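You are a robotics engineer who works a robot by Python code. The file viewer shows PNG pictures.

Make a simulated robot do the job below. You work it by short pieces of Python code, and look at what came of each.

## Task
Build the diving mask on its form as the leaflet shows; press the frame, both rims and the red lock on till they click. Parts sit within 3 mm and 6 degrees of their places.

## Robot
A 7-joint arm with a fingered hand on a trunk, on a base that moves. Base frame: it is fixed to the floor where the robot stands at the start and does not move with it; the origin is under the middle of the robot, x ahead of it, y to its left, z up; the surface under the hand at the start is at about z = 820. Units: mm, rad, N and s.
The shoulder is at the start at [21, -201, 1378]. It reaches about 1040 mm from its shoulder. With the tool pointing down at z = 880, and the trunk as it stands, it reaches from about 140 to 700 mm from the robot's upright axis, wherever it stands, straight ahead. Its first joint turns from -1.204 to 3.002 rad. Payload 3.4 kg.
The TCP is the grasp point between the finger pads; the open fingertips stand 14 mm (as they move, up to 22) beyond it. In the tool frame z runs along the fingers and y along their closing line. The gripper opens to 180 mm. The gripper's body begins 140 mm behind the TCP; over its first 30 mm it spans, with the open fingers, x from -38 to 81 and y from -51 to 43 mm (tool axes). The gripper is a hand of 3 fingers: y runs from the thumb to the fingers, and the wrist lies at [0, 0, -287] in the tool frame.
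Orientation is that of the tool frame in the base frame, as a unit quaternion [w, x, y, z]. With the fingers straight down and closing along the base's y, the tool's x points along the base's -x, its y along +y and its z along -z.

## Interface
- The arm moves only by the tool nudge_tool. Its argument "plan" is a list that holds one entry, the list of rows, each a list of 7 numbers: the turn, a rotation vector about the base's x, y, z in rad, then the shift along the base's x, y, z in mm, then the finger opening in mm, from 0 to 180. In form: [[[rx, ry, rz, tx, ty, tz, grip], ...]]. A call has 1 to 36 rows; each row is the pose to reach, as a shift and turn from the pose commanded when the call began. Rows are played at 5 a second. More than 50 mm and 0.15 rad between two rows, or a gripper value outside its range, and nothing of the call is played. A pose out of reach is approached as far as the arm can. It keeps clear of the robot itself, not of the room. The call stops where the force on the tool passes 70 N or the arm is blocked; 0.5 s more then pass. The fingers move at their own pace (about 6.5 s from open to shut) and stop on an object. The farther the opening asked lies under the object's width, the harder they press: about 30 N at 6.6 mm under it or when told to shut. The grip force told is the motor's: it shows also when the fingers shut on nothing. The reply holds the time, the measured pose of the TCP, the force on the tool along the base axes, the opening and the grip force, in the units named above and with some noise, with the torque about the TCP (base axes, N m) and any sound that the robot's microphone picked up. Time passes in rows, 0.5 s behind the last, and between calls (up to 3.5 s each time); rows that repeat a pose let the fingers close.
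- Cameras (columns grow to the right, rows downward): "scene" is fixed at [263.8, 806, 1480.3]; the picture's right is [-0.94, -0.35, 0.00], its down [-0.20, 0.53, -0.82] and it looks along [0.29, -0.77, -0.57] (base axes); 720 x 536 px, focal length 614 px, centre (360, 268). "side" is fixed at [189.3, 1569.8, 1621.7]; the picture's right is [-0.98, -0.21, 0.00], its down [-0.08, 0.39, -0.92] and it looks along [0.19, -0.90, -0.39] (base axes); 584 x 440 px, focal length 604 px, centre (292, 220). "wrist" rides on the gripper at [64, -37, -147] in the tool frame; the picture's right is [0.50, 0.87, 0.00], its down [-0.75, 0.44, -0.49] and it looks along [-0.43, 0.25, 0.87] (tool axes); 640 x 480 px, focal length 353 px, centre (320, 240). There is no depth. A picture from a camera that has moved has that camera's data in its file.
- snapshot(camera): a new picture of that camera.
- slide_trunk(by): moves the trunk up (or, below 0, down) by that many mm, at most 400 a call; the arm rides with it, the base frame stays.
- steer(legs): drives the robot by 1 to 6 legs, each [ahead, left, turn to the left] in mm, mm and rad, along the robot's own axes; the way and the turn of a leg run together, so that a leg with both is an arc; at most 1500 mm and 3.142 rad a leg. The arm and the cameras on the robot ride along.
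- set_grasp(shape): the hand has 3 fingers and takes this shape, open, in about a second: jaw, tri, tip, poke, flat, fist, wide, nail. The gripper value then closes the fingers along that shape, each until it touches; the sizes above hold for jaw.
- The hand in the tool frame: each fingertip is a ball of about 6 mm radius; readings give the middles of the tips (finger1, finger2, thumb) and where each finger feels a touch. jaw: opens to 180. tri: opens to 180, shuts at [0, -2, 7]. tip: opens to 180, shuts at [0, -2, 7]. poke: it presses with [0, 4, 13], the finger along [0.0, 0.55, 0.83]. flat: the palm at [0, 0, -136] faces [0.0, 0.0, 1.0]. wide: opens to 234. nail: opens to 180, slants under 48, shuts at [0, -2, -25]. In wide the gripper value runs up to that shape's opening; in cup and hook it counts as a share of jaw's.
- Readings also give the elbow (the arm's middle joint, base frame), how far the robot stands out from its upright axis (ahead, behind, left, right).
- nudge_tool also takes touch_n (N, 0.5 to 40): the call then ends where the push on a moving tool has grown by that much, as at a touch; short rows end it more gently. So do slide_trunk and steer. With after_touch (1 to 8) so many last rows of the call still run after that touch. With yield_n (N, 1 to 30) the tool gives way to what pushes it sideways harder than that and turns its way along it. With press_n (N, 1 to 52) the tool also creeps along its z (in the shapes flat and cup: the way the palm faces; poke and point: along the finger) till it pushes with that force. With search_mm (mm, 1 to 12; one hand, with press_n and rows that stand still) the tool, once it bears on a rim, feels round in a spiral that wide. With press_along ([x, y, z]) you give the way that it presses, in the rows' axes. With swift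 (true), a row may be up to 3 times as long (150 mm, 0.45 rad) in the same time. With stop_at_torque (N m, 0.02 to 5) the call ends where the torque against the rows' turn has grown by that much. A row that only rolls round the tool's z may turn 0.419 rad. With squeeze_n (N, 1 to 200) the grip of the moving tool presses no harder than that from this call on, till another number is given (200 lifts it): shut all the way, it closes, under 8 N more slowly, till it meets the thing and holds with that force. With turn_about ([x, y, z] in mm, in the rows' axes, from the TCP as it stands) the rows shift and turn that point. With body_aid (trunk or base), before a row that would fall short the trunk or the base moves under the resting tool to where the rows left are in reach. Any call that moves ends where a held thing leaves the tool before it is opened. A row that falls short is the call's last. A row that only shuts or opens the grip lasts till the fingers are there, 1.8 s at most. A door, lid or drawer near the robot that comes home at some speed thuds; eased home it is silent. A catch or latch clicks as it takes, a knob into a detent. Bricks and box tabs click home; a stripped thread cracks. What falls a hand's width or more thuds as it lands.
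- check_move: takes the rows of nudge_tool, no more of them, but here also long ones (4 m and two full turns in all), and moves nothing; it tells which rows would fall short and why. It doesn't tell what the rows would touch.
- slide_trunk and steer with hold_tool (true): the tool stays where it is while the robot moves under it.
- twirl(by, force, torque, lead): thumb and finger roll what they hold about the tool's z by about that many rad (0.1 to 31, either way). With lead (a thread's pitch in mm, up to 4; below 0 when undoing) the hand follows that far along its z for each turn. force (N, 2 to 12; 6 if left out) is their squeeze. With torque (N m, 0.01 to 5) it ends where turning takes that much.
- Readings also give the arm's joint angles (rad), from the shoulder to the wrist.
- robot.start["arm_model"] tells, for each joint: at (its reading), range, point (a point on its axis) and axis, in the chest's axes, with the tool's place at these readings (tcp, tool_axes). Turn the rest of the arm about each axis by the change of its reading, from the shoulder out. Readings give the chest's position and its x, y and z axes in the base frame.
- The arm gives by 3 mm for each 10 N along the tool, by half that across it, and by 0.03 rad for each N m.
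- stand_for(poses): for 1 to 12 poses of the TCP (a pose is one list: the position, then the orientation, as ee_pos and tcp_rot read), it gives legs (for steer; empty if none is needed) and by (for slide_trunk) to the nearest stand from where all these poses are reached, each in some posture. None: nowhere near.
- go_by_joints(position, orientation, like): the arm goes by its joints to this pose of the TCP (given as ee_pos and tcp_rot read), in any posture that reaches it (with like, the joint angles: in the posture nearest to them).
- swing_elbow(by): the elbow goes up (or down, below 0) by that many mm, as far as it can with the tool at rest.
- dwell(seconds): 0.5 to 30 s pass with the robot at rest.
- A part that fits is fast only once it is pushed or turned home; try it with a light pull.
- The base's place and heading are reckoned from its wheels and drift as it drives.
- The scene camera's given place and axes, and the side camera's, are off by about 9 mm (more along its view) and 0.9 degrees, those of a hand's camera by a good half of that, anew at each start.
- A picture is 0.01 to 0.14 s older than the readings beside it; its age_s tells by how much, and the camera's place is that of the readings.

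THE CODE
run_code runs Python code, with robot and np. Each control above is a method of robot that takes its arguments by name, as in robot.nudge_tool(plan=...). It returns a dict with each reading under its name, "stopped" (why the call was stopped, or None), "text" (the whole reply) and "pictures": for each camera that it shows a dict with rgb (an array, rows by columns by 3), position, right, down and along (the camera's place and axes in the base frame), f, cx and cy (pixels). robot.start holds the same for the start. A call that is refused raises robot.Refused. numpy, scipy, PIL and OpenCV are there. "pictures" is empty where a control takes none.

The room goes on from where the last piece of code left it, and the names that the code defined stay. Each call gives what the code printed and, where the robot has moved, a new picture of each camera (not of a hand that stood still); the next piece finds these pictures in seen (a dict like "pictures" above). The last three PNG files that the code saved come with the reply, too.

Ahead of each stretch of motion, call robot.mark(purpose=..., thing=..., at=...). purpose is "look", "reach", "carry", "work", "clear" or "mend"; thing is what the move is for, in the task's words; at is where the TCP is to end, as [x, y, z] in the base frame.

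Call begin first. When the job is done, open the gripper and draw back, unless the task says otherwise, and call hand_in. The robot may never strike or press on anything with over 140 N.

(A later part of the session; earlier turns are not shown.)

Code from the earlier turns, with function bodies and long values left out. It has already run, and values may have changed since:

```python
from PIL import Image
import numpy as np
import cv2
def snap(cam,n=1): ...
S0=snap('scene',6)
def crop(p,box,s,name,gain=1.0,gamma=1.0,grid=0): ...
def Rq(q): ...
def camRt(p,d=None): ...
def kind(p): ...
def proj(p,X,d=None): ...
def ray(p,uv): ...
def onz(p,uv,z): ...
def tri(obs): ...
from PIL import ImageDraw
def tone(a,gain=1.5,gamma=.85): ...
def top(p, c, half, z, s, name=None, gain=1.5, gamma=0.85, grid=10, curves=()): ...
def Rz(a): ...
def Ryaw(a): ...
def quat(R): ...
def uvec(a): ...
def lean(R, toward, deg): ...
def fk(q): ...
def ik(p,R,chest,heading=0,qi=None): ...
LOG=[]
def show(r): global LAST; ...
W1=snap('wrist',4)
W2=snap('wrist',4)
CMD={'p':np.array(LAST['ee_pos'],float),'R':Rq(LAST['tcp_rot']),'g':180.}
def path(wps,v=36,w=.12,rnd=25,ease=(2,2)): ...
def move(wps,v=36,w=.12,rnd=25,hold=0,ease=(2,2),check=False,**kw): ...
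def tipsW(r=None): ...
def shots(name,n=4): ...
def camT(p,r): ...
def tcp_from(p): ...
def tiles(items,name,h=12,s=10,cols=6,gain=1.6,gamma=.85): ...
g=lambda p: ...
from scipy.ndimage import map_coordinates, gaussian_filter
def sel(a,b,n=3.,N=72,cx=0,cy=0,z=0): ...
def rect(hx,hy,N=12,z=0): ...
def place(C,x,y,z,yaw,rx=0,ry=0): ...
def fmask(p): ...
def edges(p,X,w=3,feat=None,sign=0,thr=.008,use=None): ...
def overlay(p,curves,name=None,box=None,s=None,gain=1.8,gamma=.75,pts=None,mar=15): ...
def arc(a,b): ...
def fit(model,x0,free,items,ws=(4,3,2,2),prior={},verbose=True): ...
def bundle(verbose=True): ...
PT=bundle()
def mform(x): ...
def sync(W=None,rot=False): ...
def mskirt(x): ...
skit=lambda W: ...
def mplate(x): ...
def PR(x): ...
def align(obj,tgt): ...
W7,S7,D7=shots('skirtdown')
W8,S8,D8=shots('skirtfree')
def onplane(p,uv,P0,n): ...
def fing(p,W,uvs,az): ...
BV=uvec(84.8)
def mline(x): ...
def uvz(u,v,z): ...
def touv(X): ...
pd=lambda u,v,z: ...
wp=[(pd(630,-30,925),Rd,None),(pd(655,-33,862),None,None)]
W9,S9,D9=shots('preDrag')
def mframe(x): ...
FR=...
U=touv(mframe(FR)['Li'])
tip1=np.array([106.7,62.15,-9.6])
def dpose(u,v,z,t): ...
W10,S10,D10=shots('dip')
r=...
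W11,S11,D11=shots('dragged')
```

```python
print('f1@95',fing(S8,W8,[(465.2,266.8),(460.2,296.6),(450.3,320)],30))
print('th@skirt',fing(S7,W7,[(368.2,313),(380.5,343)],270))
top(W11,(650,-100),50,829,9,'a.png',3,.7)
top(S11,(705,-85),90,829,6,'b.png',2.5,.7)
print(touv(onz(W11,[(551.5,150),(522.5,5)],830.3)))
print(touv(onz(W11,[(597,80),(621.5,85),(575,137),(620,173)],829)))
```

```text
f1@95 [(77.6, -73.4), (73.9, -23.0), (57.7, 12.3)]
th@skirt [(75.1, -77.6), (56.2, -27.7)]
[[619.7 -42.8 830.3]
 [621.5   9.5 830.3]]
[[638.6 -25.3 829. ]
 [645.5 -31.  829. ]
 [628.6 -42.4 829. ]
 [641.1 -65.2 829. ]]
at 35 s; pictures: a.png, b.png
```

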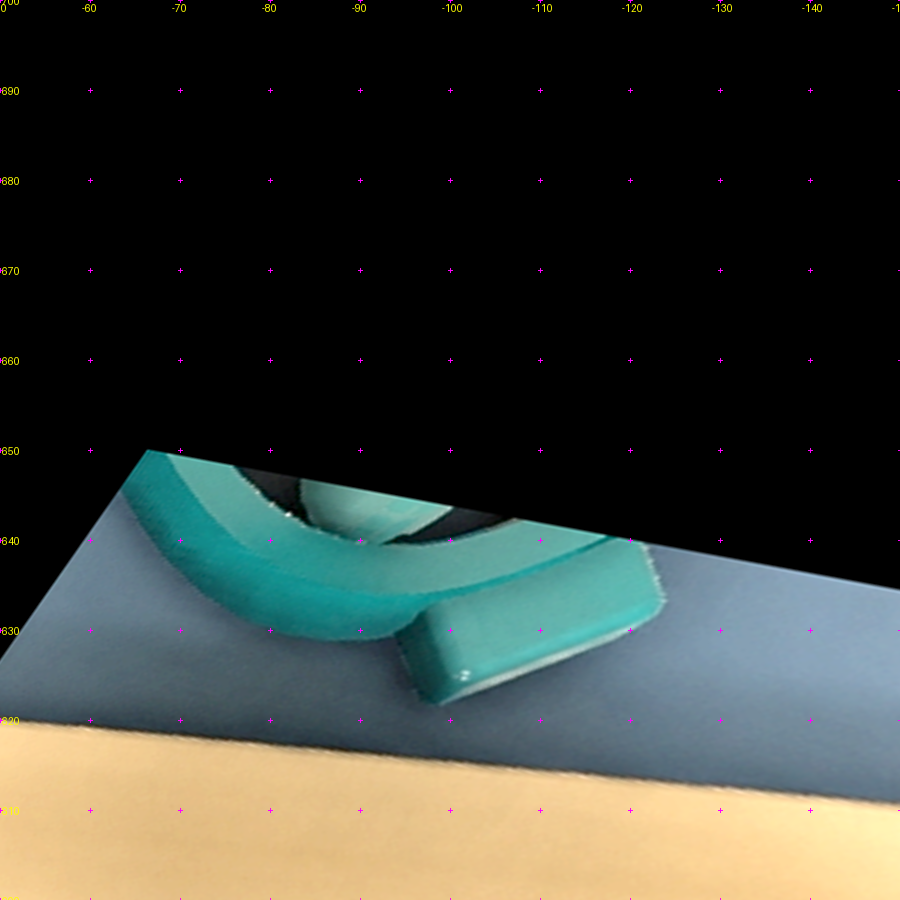

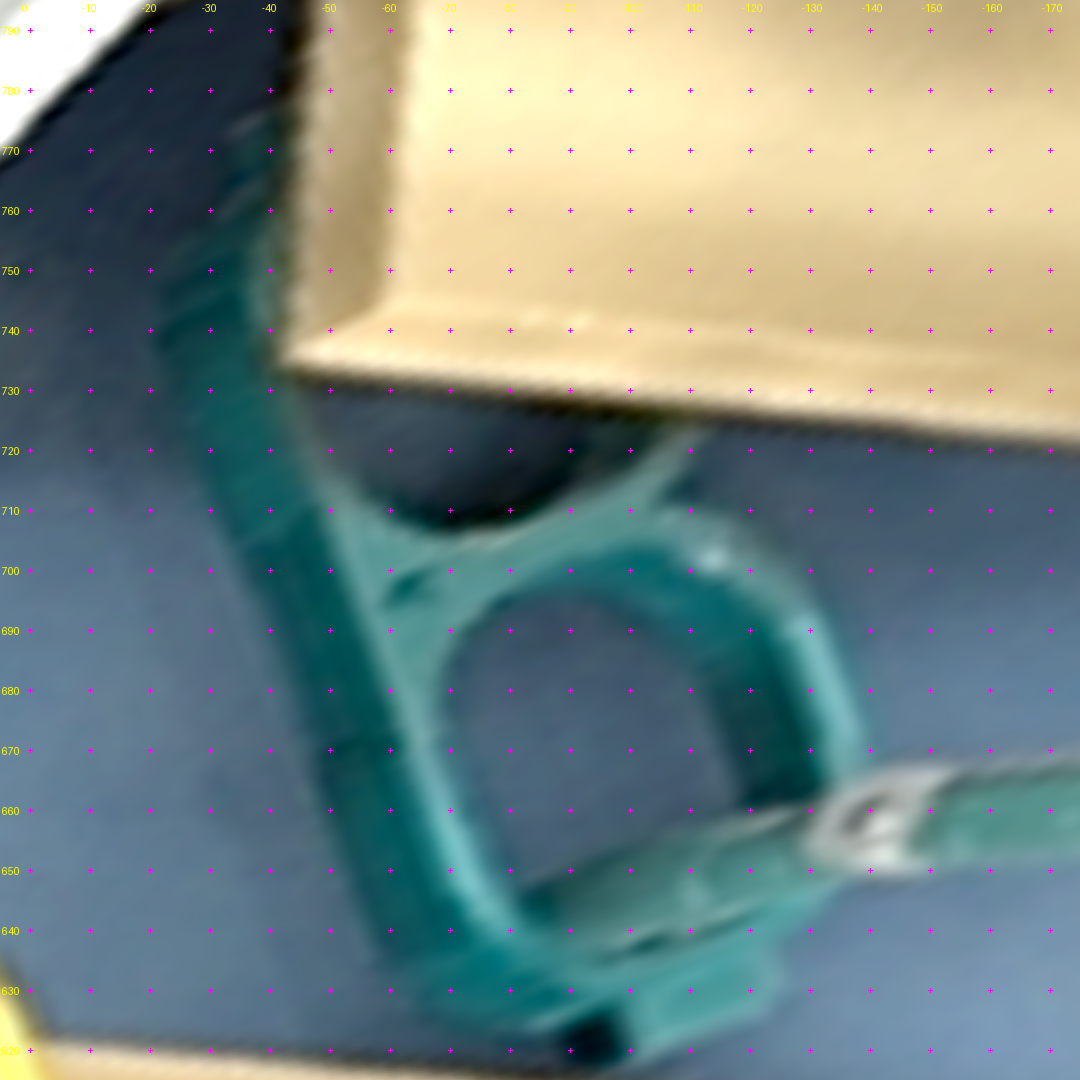

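```python
CMD['p']=(CMD['p']+tcp_from(W11)[0]+np.array(LAST['ee_pos']))/3
Rp=lean(Ryaw(262),175,9)
robot.mark(purpose='reach',thing='teal frame',at=[637,-87.5,834])
p0=CMD['p'].copy()
wp=[(p0+[2,0,18],None,228),(p0+[8,0,36],Ryaw(212),190),(uvz(622,-29,862),Rp,24)]
rows,end=path(wp,v=6,w=.04,rnd=10,ease=(0,1)); print(len(rows))
rows[3:,6]=np.maximum(24,228-9*np.arange(1,len(rows)-2))
print(robot.check_move(plan=[rows.tolist()])['text'])
r=robot.nudge_tool(plan=[rows.tolist()],touch_n=6); show(r); CMD.update(p=end[0],R=end[1],g=24)
W12,S12,D12=shots('prePinch'); print(tcp_from(W12)[0]-CMD['p'],np.array(r['ee_pos'])-CMD['p']); print(touv(tipsW()))
crop(S12,(270,150,420,290),8,'a.png',1.8,.8,10); crop(W12,(0,0,640,480),2,'b.png',2,.8,20)
```

```text
30
every row is in reach
fingertips at the last pose, as now bent (base frame): [[690.0, 12.0, 883.0], [661.0, -201.0, 882.0], [494.0, -69.0, 853.0]]
clock: 42.4
ee_pos: [615.2, -86.0, 864.1]
tcp_rot: [0.055, 0.751, 0.656, 0.052]
wrist_force: [-0.4, 1.1, 0.3]
wrist_torque: [-0.01, -0.01, -0.01]
finger_gap: 24.2
gripper_force: 0.0
shape: wide
fingertips: [[14.9, 9.5, 7.0], [-16.2, 9.5, 7.5], [0.4, -19.0, 6.4]]
joint angles: [1.292, 0.908, -1.367, 1.487, -1.857, 1.395, -2.431]
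joints allow a turn about the tool's z of: [5.585, -0.524]
robot x, y, heading: [8.6, 186.1, 0.006]
[-0.15291968  0.67123542  1.64941075] [-1.61175111 -0.74588756  2.1       ]
[[631.6 -15.4 858.7]
 [630.3 -46.5 858. ]
 [602.7 -28.7 854.9]]
at 42 s; pictures: scene, wrist, side, a.png, b.png
```

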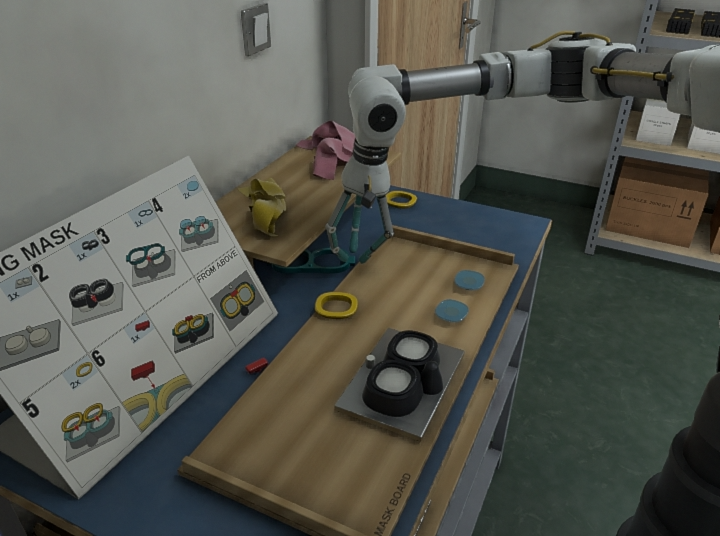

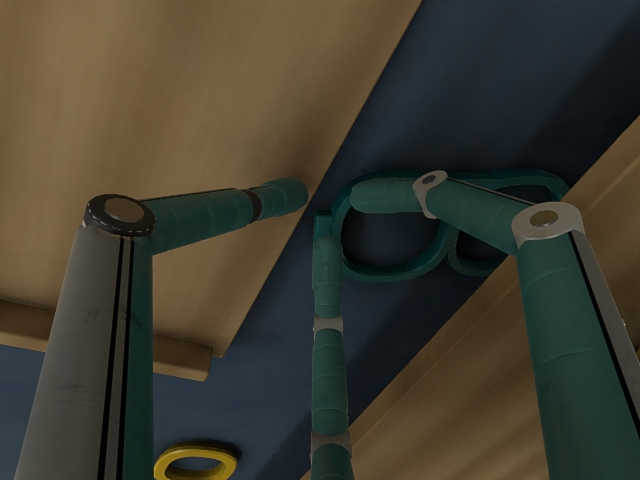

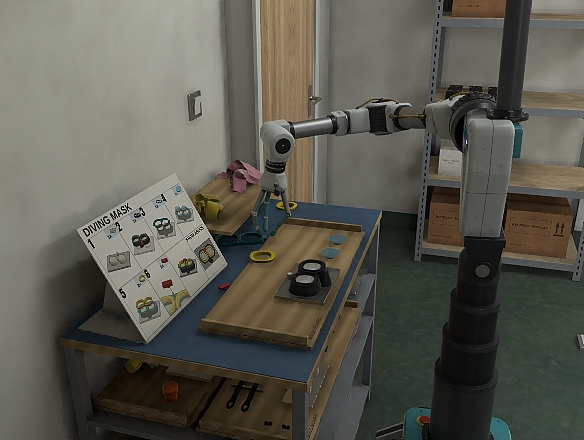

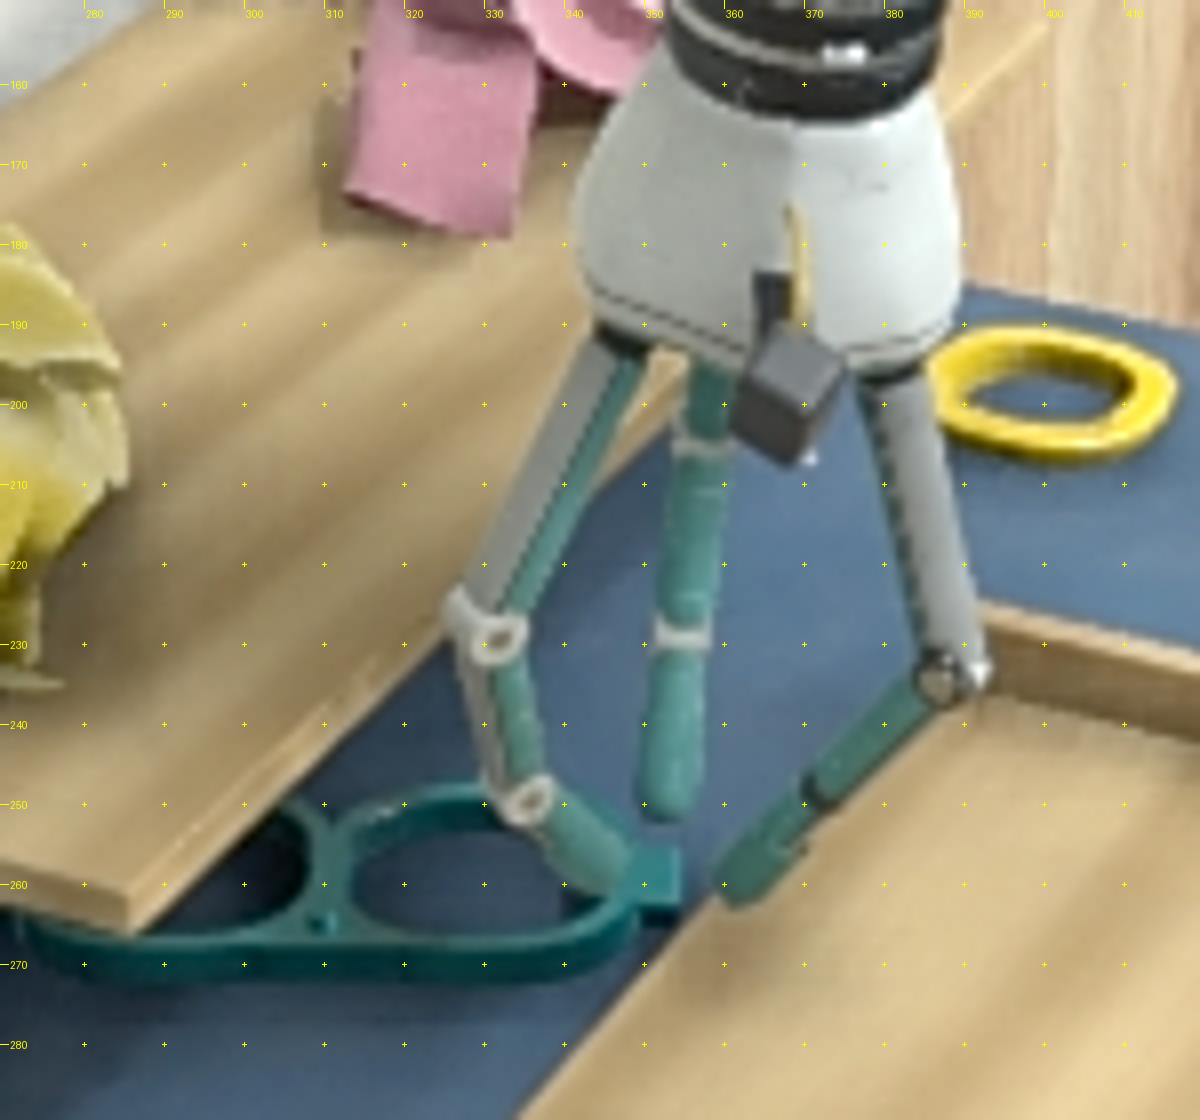

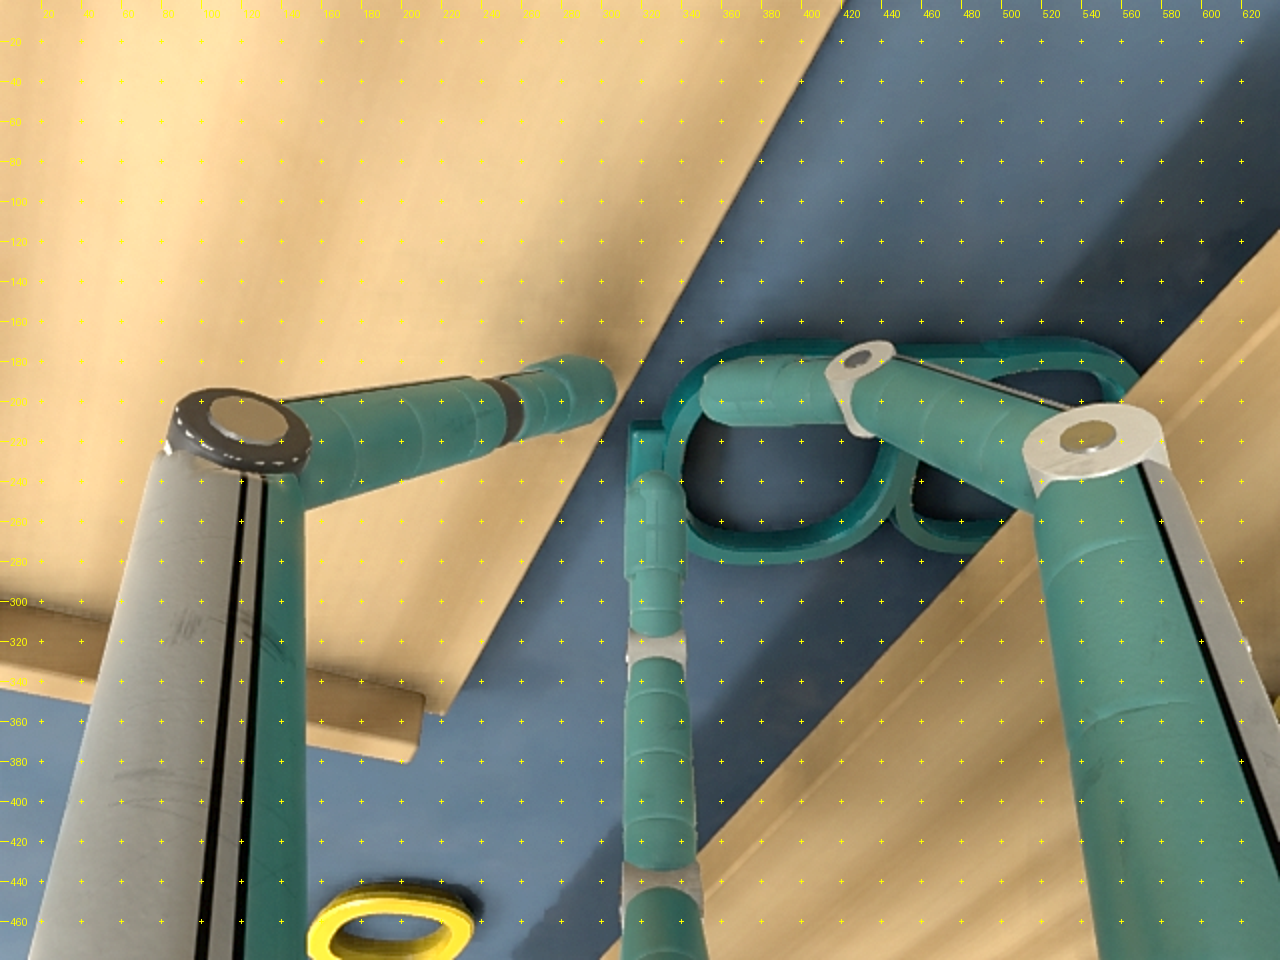

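```python
print('f1',fing(S12,W12,[(329.6,228.3),(334,249),(344.8,259)],30)); print('th',fing(S12,W12,[(389,234.3),(372.8,249),(362.3,260.3)],270))
def polymask(p,polys):
    m=np.zeros(p['rgb'].shape[:2],np.uint8)
    for q in polys: cv2.fillPoly(m,[np.array(q,np.int32)],1)
    p['_g']=gaussian_filter((p['rgb']/255.)**.8,(.6,.6,0)); p['_m']=cv2.dilate(m,np.ones((5,5),np.uint8))>0
polymask(W12,[[(349,190),(365,178),(412,177),(425,169),(446,171),(446,177),(530,202),(578,202),(640,400),(640,480),(548,480),(516,256),(430,220),(370,213),(350,206)],[(311,250),(325,235),(342,245),(352,480),(310,480)]])
polymask(S12,[[(323,222),(337,226),(340,248),(349,258),(346,263),(337,258),(329,250)]])
FR12=dict(FR,x=703,y=-81,z=831,yaw=112,a=38,b=36,ai=32.5,bi=30.5,t=12)
it=[(W12,'Li',{}),(W12,'L',dict(use=arc(120,240))),(W12,'Lb',dict(use=arc(0,60))),(W12,'Lib',dict(use=arc(150,280))),(W12,'Ri',dict(use=arc(300,170))),(W12,'R',dict(use=arc(120,170))),(W12,'Rb',dict(use=arc(320,0)))]
FR12=fit(mframe,FR12,['x','y','z','yaw','ai','bi','a','b','t'],it,ws=(4,3,2,1.5),prior=dict(z=(830.5,.1)))
FRs=fit(mframe,FR12,['x','y','yaw'],[(S12,'Li',{}),(S12,'L',dict(use=arc(150,230))),(S12,'Lb',dict(use=arc(0,60))),(S12,'Ri',dict(use=arc(350,110))),(S12,'Rb',dict(use=arc(310,0)))])
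overlay(W12,list(mframe(FR12).values()),'a.png',gain=3); overlay(S12,list(mframe(FRs).values()),'b.png',gain=2.5)
print(touv(mframe(FR12)['L'][8:18]));print(touv(mframe(FR12)['Li'][6:20]))
print('board',touv(onz(W12,[(418.5,0),(320,177.5),(222,356)],830.3)),'shelf',touv(onz(W12,[(640,116),(507,258),(350,422)],896)))
```

```text
f1 [(56.5, -68.6), (41.4, -18.9), (14.1, 12.1)]
th [(65.3, -70.6), (40.0, -26.2), (23.3, 8.1)]
{'x': 704.01, 'y': -80.81, 'z': 833.47, 'yaw': 110.18, 'ai': 32.87, 'bi': 31.06, 'a': 38.2, 'b': 36.36, 't': 10.9} n [23, 21, 13, 24, 31, 10, 7] med 0.18
{'x': 700.48, 'y': -78.46, 'yaw': 105.47} n [38, 8, 9, 23, 11] med 0.35
[[638.9 -15.7 833.5]
 [637.3 -18.9 833.5]
 [636.1 -22.2 833.5]
 [635.4 -25.7 833.5]
 [635.2 -29.2 833.5]
 [635.4 -32.7 833.5]
 [636.  -36.1 833.5]
 [636.9 -39.4 833.5]
 [638.1 -42.6 833.5]
 [639.4 -45.7 833.5]]
[[647.8 -13.5 833.5]
 [645.8 -15.7 833.5]
 [644.1 -18.1 833.5]
 [642.7 -20.8 833.5]
 [641.7 -23.6 833.5]
 [641.1 -26.6 833.5]
 [640.8 -29.6 833.5]
 [641.  -32.6 833.5]
 [641.5 -35.6 833.5]
 [642.3 -38.5 833.5]
 [643.2 -41.2 833.5]
 [644.4 -43.9 833.5]
 [645.6 -46.5 833.5]
 [646.8 -49.1 833.5]]
board [[ 618.7   67.3  830.3]
 [ 618.5  -20.6  830.3]
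 [ 618.7 -168.7  830.3]] shelf [[ 685.2   65.1  896. ]
 [ 684.6    1.5  896. ]
 [ 681.4 -121.4  896. ]]
at 42 s; pictures: a.png, b.png
```

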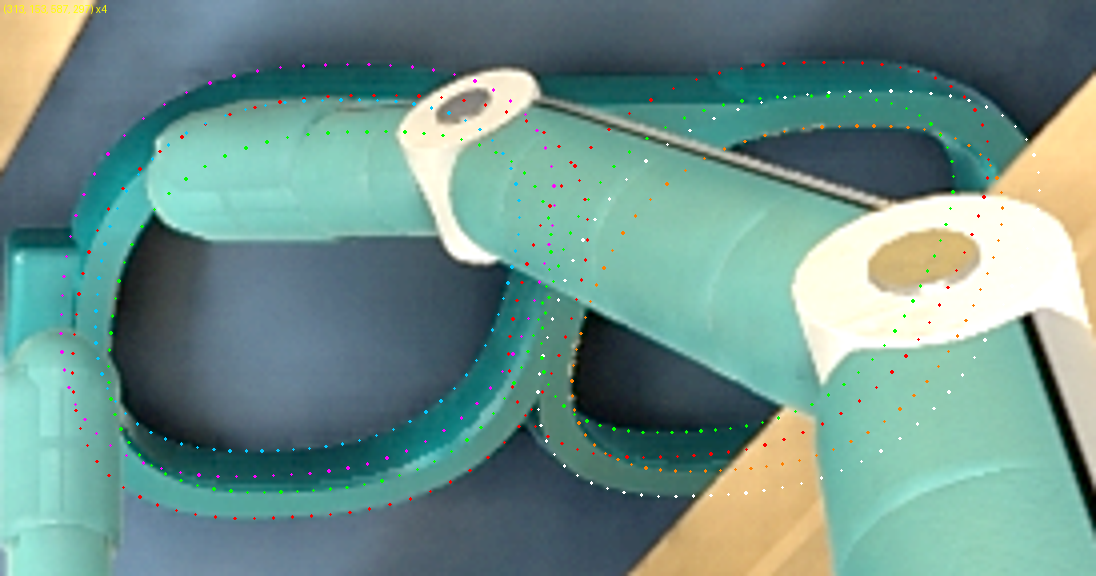

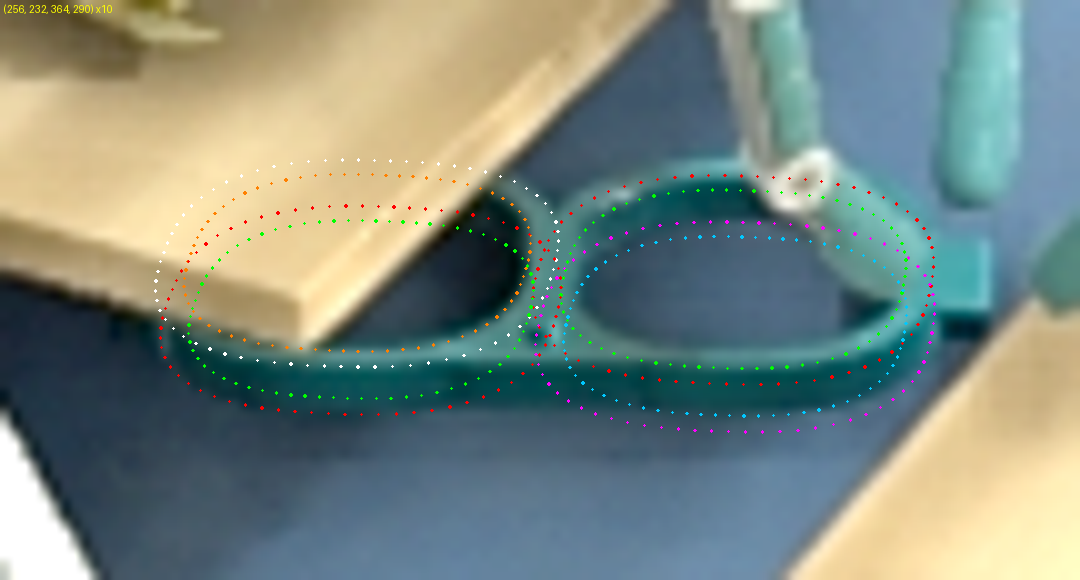

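```python
def resync(W): CMD['p']=(CMD['p']+tcp_from(W)[0]+np.array(LAST['ee_pos']))/3
resync(W12)
r=move([(uvz(643,-28.5,850),None,17),(uvz(643.5,-28.5,839.5),None,17),(uvz(644.5,-28.5,835),None,13)],v=4,rnd=4,touch_n=3,ease=(0,1),squeeze_n=25)
print(touv(tipsW())); W13,S13,D13=shots('atwall'); print(touv(tcp_from(W13)[0]))
crop(S13,(270,190,400,290),9,'a.png',2,.8); crop(W13,(240,130,480,310),5,'b.png',2.5,.8)
```

```text
clock: 45.0
ee_pos: [637.6, -88.0, 844.4]
tcp_rot: [0.055, 0.751, 0.656, 0.052]
wrist_force: [-0.2, -0.4, -0.2]
wrist_torque: [0.0, 0.0, 0.02]
finger_gap: 10.6
gripper_force: 6.7
shape: wide
fingertips: [[3.9, 2.7, 4.8], [-4.3, 2.8, 4.9], [0.5, -6.3, 4.7]]
joint angles: [1.274, 0.857, -1.37, 1.382, -1.866, 1.36, -2.48]
joints allow a turn about the tool's z of: [5.585, -0.524]
robot x, y, heading: [8.5, 186.1, 0.006]
stopped in row 11: the force on the tool changed by as much as was asked; the commanded pose now lies on the row's line, as far along as the tool got
STOPPED: stopped in row 11: the force on the tool changed by as much as was asked; the commanded pose now lies on the row's line, as far along as the tool got
err [-1.7 -1.2  9.4] [-0.08  0.33  0.27]
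[[646.5 -26.1 840.1]
 [646.3 -34.3 840. ]
 [637.5 -29.1 838.8]]
[641.8 -28.4 842. ]
at 45 s; pictures: scene, wrist, side, a.png, b.png
```

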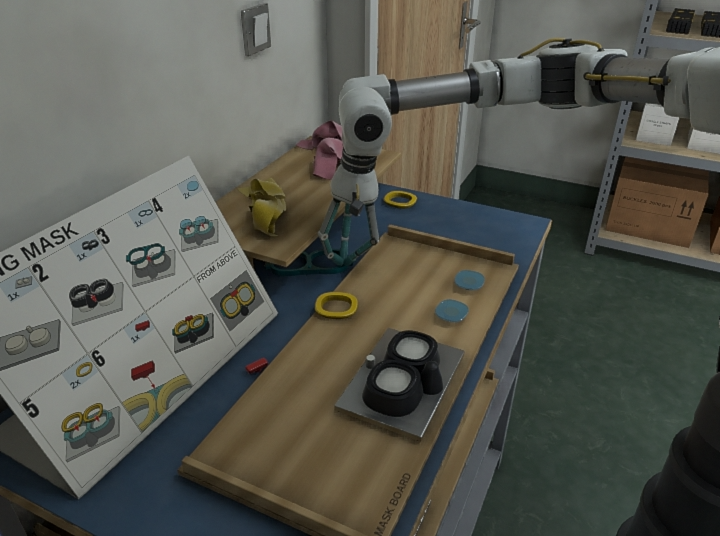

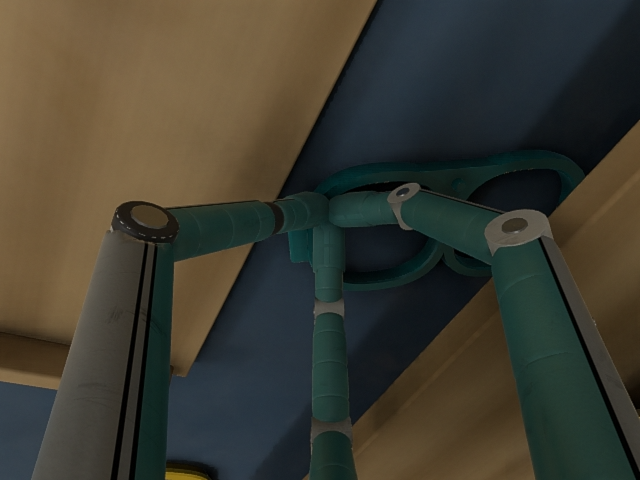

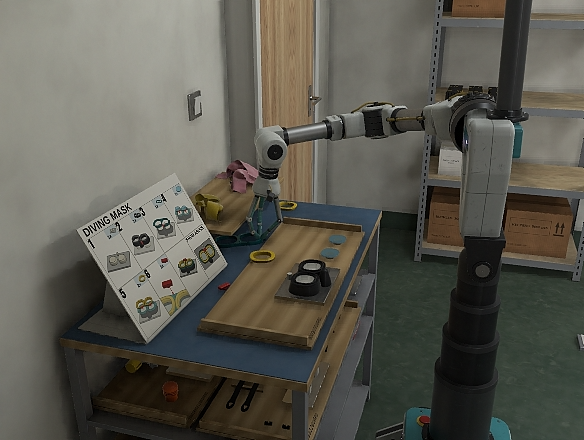

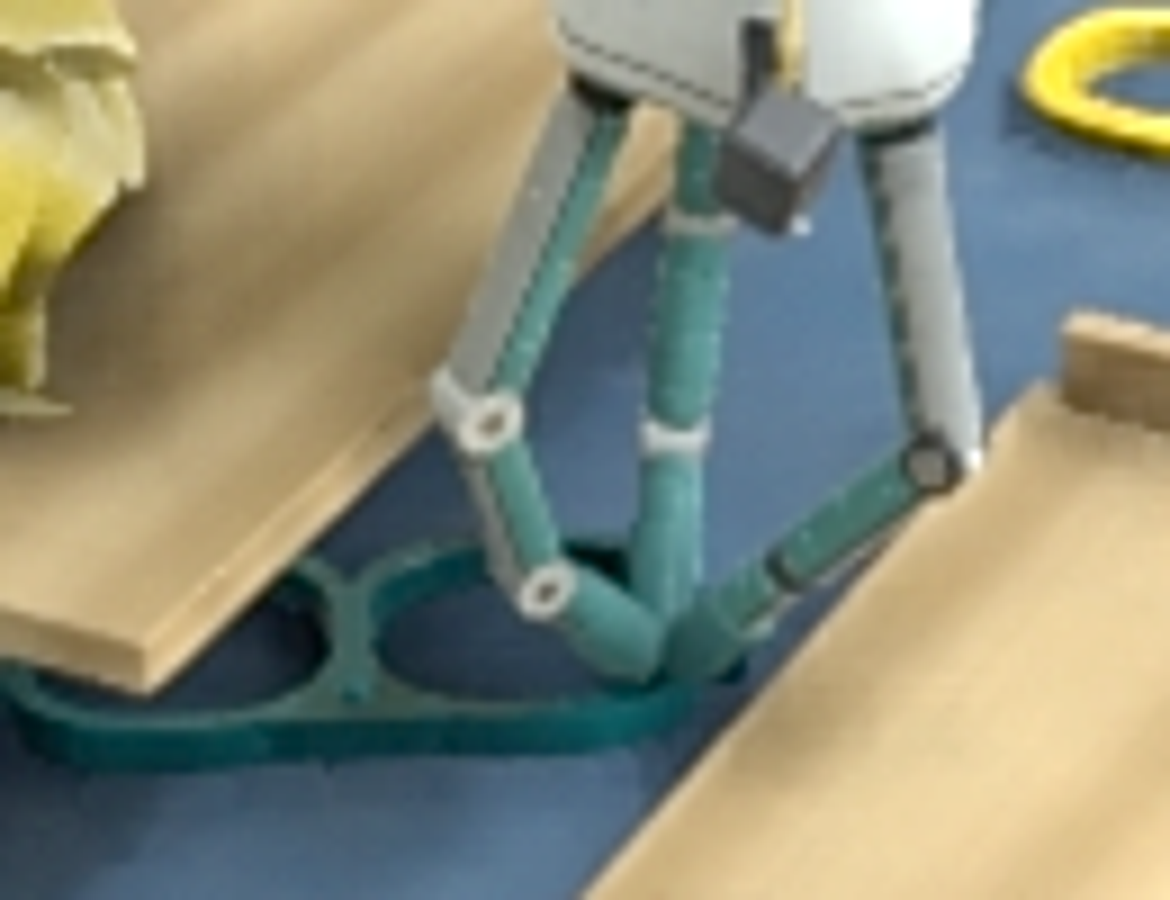

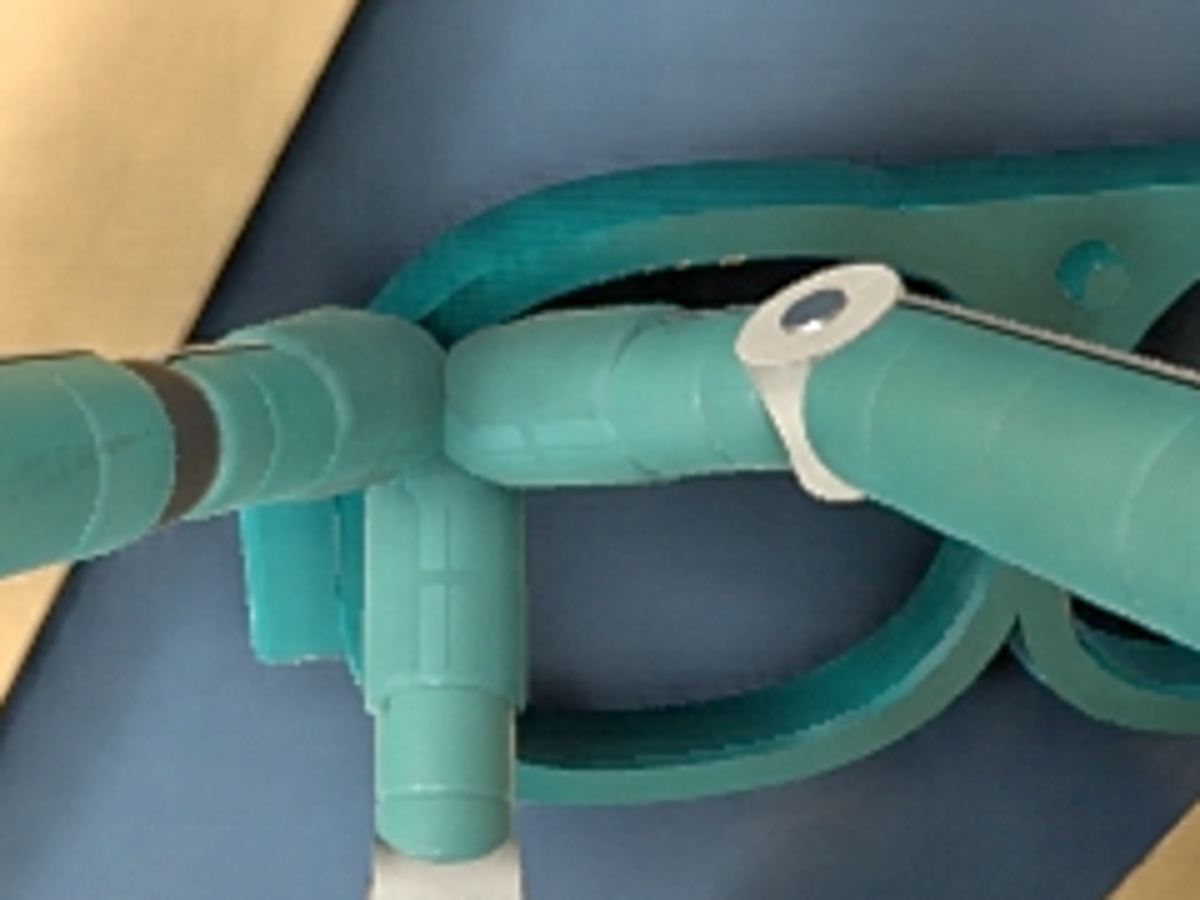

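```python
polymask(W13,[[(328,200),(345,192),(388,191),(400,183),(419,182),(421,188),(500,211),(545,208),(640,400),(640,480),(510,480),(490,266),(400,229),(345,228),(352,480),(310,480),(312,228),(170,262),(165,208),(280,198),(305,190),(322,193)]])
polymask(S13,[[(316,230),(330,232),(335,252),(338,225),(350,225),(370,236),(378,244),(352,266),(338,267),(325,257)]])
it=lambda W:[(W,'Li',{}),(W,'L',dict(use=arc(120,240))),(W,'Lb',dict(use=arc(0,60))),(W,'Lib',dict(use=arc(150,280))),(W,'Ri',dict(use=arc(300,150))),(W,'R',dict(use=arc(120,150))),(W,'Rb',dict(use=arc(310,0)))]
FR13=fit(mframe,dict(FR12,x=701,y=-76,z=832,yaw=114),['x','y','z','yaw'],it(W13),ws=(5,4,3,2,1.5))
FR13=fit(mframe,FR13,['x','y','z','yaw','rx','ry','ai','bi','a','b','t'],it(W13),ws=(2,1.5))
overlay(W13,list(mframe(FR13).values()),'a.png',gain=3); overlay(S13,list(mframe(FR13).values())+[tipsW()],'b.png',gain=2.5)
print(touv(mframe(FR13)['L'][8:16]))
print('board',touv(onz(W13,[(377,0),(277.5,198)],831)))
print(LOG[-1]['text'])
```

```text
{'x': 703.6, 'y': -74.77, 'z': 831.61, 'yaw': 114.92} n [26, 17, 11, 18, 28, 7, 9] med 0.26
{'x': 703.29, 'y': -74.83, 'z': 831.99, 'yaw': 115.18, 'rx': 0.94, 'ry': 0.14, 'ai': 33.26, 'bi': 31.09, 'a': 38.07, 'b': 36.6, 't': 10.86} n [25, 17, 11, 18, 30, 7, 8] med 0.19
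[[637.7 -15.9 832.2]
 [636.4 -19.1 832.1]
 [635.6 -22.6 832.1]
 [635.2 -26.1 832. ]
 [635.4 -29.6 832. ]
 [635.9 -33.1 831.9]
 [636.8 -36.4 831.9]
 [638.  -39.7 831.8]]
board [[617.7  55.4 831. ]
 [617.9 -31.1 831. ]]
clock: 45.0
ee_pos: [637.6, -88.0, 844.4]
tcp_rot: [0.055, 0.751, 0.656, 0.052]
wrist_force: [-0.2, -0.4, -0.2]
wrist_torque: [0.0, 0.0, 0.02]
finger_gap: 10.6
gripper_force: 6.7
shape: wide
fingertips: [[3.9, 2.7, 4.8], [-4.3, 2.8, 4.9], [0.5, -6.3, 4.7]]
joint angles: [1.274, 0.857, -1.37, 1.382, -1.866, 1.36, -2.48]
elbow: [301.5, -281.6, 1176.3]
joints allow a turn about the tool's z of: [5.585, -0.524]
trunk travel left (down, up): [-363.0, 179.0]
robot x, y, heading: [8.5, 186.1, 0.006]
stands out: [664.0, 263.0, 260.0, 553.0]
chest position: [21.6, 183.9, 1257.1]
chest axes: [[0.9995, 0.0002, -0.0325], [-0.0001, 1.0, 0.0048], [0.0325, -0.0048, 0.9995]]
stopped in row 11: the force on the tool changed by as much as was asked; the commanded pose now lies on the row's line, as far along as the tool got
at 45 s; pictures: a.png, b.png
```

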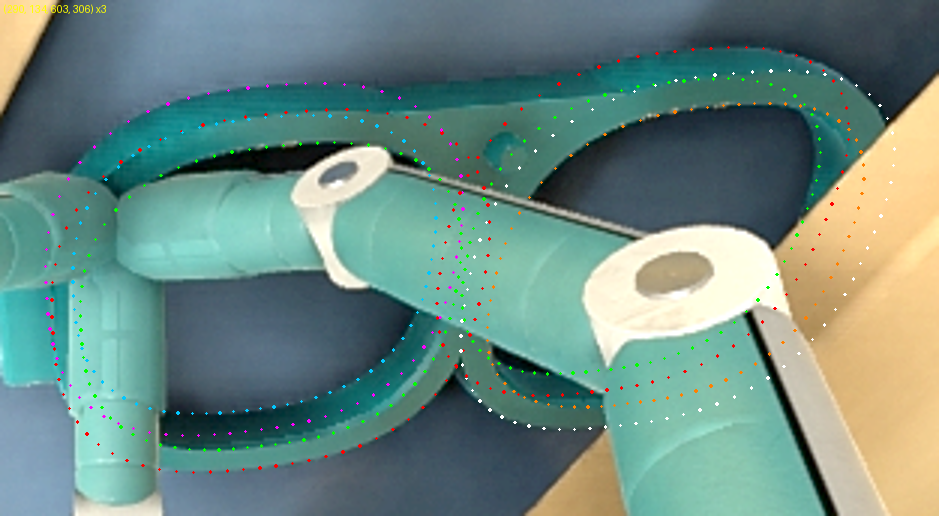

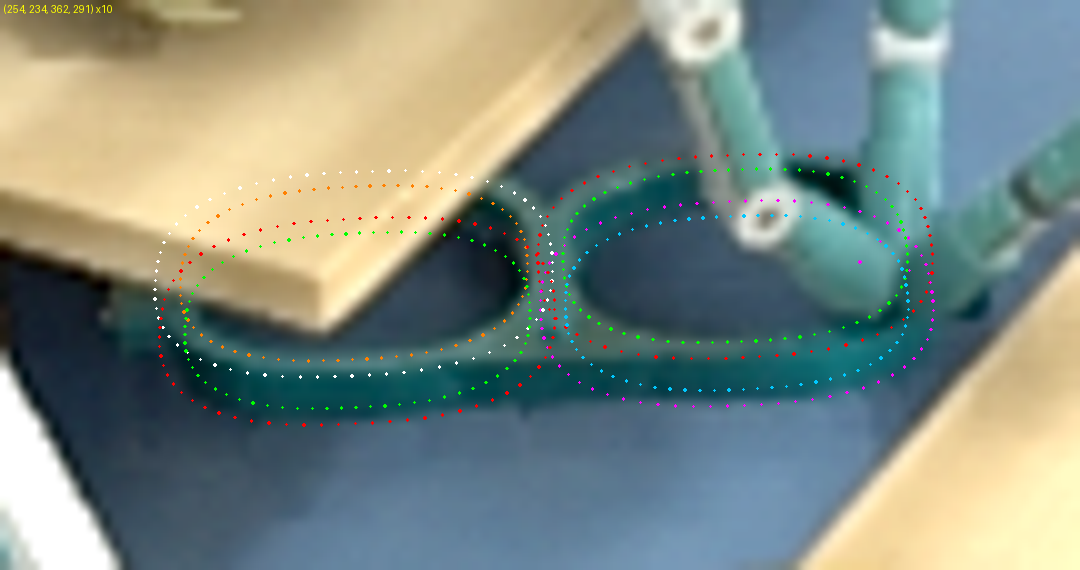

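```python
print('rail',touv(tri([(W9,(563.5,347.5)),(W11,(607,395)),(W12,(204,381))])),touv(tri([(W9,(545,313.5)),(W11,(582,353)),(W12,(212,357))])),'corner',touv(tri([(W9,(564.5,316.5)),(W11,(604,356.5)),(W12,(222,358))])))
print('rimA',touv(PT['rimA']),'rimB',touv(PT['rimB']),'frame',touv([FR13['x'],FR13['y'],0]))
OUT=np.r_[sel(38,36.3,2.6,cy=36.7)[:,:2],sel(38,36.3,2.6,cy=-36.7)[:,:2],[[12,83],[-12,83],[12,-83],[-12,-83]],[[34,y] for y in range(-20,21,5)]]
def r2(a): return np.array([[np.cos(a),-np.sin(a)],[np.sin(a),np.cos(a)]])
def simdrag(pts,mu,c=50,st=None):
    P=np.array(touv([FR13['x'],FR13['y'],0])[:2]) if st is None else np.array(st[:2],float); th=np.radians(FR13['yaw']+5.2 if st is None else st[2]); out=[]
    for tip,v in zip(pts[1:],np.diff(pts,axis=0)):
        q=r2(-th)@(tip-P); e=q-[0,36.7]; F=(abs(e[0]/24.5)**2.6+abs(e[1]/26.5)**2.6)**(1/2.6)
        if F>1:
            n=np.sign(e)*abs(e/[24.5,26.5])**1.6/[24.5,26.5]; n/=np.linalg.norm(n); t=np.array([-n[1],n[0]]); rc=q+6.5*n
            w=np.array([-rc[1],rc[0]]); M=np.eye(2)+np.outer(w,w)/c**2; vl=r2(-th)@v
            if vl@n>0:
                f=np.linalg.solve(M,vl)
                if abs(f@t)>mu*(f@n): f=n+np.sign(f@t)*mu*t; f*=(vl@n)/((M@f)@n)
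                P=P+r2(th)@f; th+=w@f/c**2
        O=OUT@r2(th).T+P
        db=np.where((O[:,0]>618.5)&(O[:,1]<-171),np.hypot(O[:,0]-618.5,O[:,1]+171),np.maximum(O[:,0]-618.5,-171-O[:,1])).min()
        out.append([*P,np.degrees(th),db,np.hypot(O[:,0]-647.4,O[:,1]+331).min()-38])
    return np.array(out)
from scipy.interpolate import CubicSpline
def spl(K,step=.5):
    K=np.array(K,float); s=np.r_[0,np.cumsum(np.linalg.norm(np.diff(K,axis=0),axis=1))]; return CubicSpline(s,K,bc_type='natural')(np.linspace(0,s[-1],int(s[-1]/step)+1))
K=[(654,-38),(657,-90),(659,-170),(652,-232),(618,-268),(560,-288),(488,-300)]
pts=spl(K); im=Image.new('RGB',(1000,1000),'white'); d=ImageDraw.Draw(im); f=lambda q:((60-q[1])*2.2,(830-q[0])*2.2)
d.line([f((618,60)),f((618,-171)),f((380,-171))],fill='brown',width=2); d.line([f((679,60)),f((679,-400))],fill='gray'); d.ellipse([f((685,-293)),f((609,-369))],outline='orange',width=2); d.line([f(q) for q in pts],fill='black')
for mu,col in((.2,'red'),(.5,'green'),(1.,'blue')):
    o=simdrag(pts,mu); print(mu,o[-1].round(1),o[:,3].min().round(1),o[:,3].argmin(),o[:,4].min().round(1),o[:,4].argmin(),len(o))
    for k in (0,250,500,len(o)-1):
        for q in OUT@r2(np.radians(o[k,2])).T+o[k,:2]: x,y=f(q); d.ellipse([x-1,y-1,x+1,y+1],fill=col)
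im.save('a.png')
```

```text
rail [ 609.6 -170.3  851. ] [ 610.9 -165.7  830.4] corner [ 619.  -167.4  832.6]
rimA [ 647.4 -331.   828.2] rimB [588.4  99.7 842.2] frame [707.2 -10.8   0. ]
0.2 [ 544.9 -273.7  115.1   48.2   24.6] -0.5 310 7.7 532 756
0.5 [ 544.6 -272.8  113.    48.9   24. ] 3.3 311 9.6 522 756
1.0 [ 544.6 -272.8  113.5   48.5   24.3] 3.6 310 9.4 523 756
at 45 s; pictures: a.png
```

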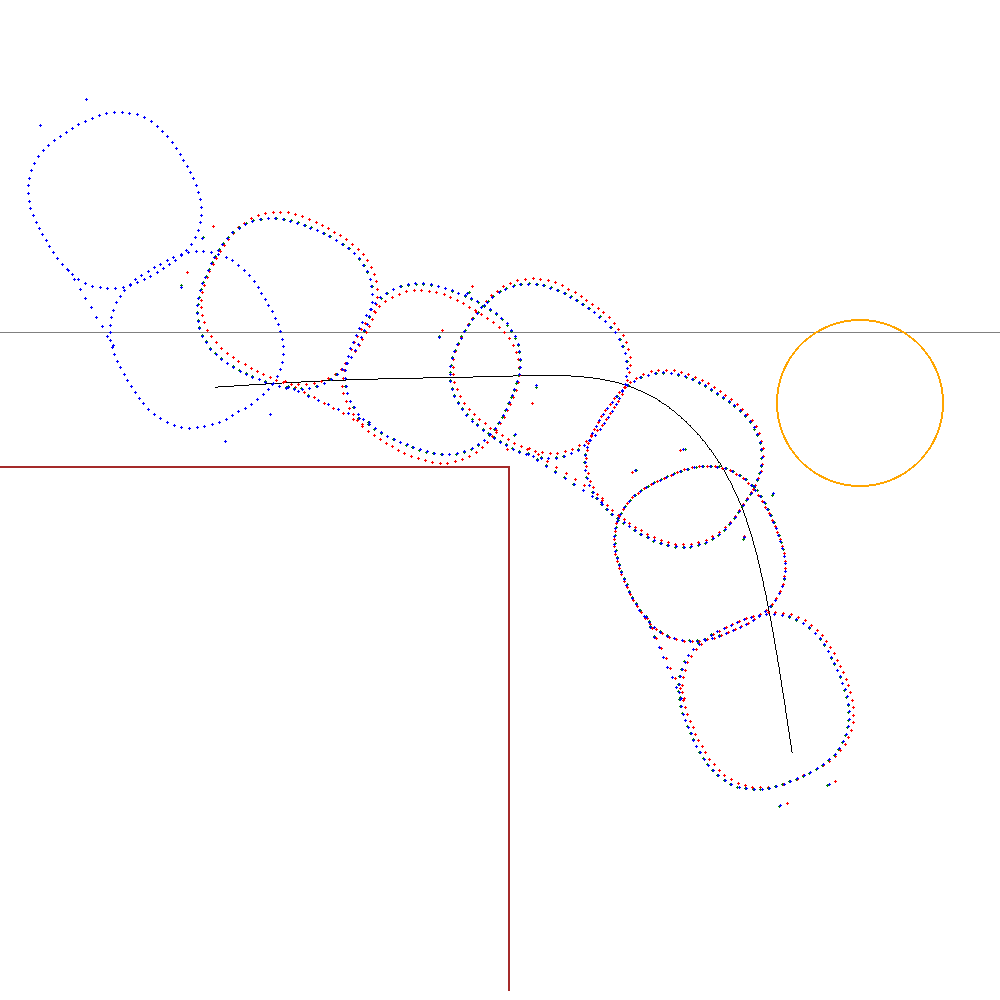

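```python
CMD['p']=(tcp_from(W13)[0]+np.array(LAST['ee_pos']))/2; CMD['R']=Rp; CMD['g']=13
tip1=np.array([82.9,47.8,7.0])
robot.mark(purpose='mend',thing='teal frame: hook it again after the missed pinch',at=dpose(657,-38,828,14)[0].tolist())
p0=CMD['p'].copy(); pa=dpose(655,-38,852,8)
r=move([(p0+[-8,0,16],None,22),(uvz(590,-33,868),lean(Ryaw(240),175,3),50),(pa[0],pa[1],75)],v=14,w=.12,rnd=10,ease=(1,1),squeeze_n=12)
r=robot.set_grasp(shape='jaw'); show(r); CMD['g']=180.
print(touv(tipsW())); W14=snap('wrist'); resync(W14); print(CMD['p']-pa[0])
r=move([dpose(657,-38,840,14),dpose(657,-38,828.3,14)],v=6,w=.05,rnd=4,touch_n=4,ease=(0,1))
print(touv(tipsW())); W14,S14,D14=shots('dip2'); print(tcp_from(W14)[0]-CMD['p'])
crop(S14,(270,170,420,310),7,'a.png',2,.8)
```

```text
clock: 47.7
ee_pos: [557.1, -89.3, 871.9]
tcp_rot: [-0.023, 0.974, 0.215, -0.07]
wrist_force: [0.7, -0.9, -0.4]
wrist_torque: [-0.01, -0.02, 0.0]
finger_gap: 74.5
gripper_force: 0.0
shape: wide
fingertips: [[38.3, 22.4, 7.2], [-37.7, 21.9, 6.9], [-0.2, -43.9, 7.9]]
joint angles: [1.269, 0.874, -1.316, 1.388, -1.702, 1.651, -1.515]
joints allow a turn about the tool's z of: [4.538, -1.396]
robot x, y, heading: [8.5, 186.1, 0.006]
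err [ 1.6 -0.5 -0.3] [0.13 0.44 0.09]
clock: 48.6
ee_pos: [557.0, -89.2, 871.9]
tcp_rot: [-0.022, 0.974, 0.217, -0.069]
wrist_force: [-0.4, 0.5, -0.3]
wrist_torque: [0.01, -0.01, 0.01]
finger_gap: 179.9
gripper_force: 0.2
shape: jaw
fingertips: [[83.2, 48.2, 7.8], [-82.8, 47.7, 8.0], [-0.6, -96.1, 7.9]]
joint angles: [1.269, 0.874, -1.316, 1.388, -1.702, 1.649, -1.515]
robot x, y, heading: [8.6, 186.1, 0.006]
[[ 656.8  -38.   850.3]
 [ 514.7 -121.3  870.8]
 [ 513.1   44.3  871.1]]
[ 0.18356682 -0.39299405 -0.09428022]
clock: 50.0
ee_pos: [559.6, -88.9, 859.3]
tcp_rot: [-0.038, 0.968, 0.215, -0.121]
wrist_force: [0.0, 1.1, 0.0]
wrist_torque: [0.02, 0.0, 0.01]
finger_gap: 179.9
gripper_force: 0.1
shape: jaw
fingertips: [[83.2, 48.2, 7.8], [-82.8, 47.7, 8.0], [-0.6, -96.1, 7.9]]
joint angles: [1.271, 0.794, -1.333, 1.22, -1.67, 1.712, -1.595]
joints allow a turn about the tool's z of: [4.538, -1.396]
robot x, y, heading: [8.6, 186.1, 0.006]
err [-0.5  0.3  1.1] [0.04 0.58 0.25]
[[ 656.4  -37.6  827.6]
 [ 517.4 -120.7  863.6]
 [ 516.    44.9  863.9]]
[-0.61422947  0.90954773  0.62348152]
at 50 s; pictures: scene, wrist, side, a.png
```

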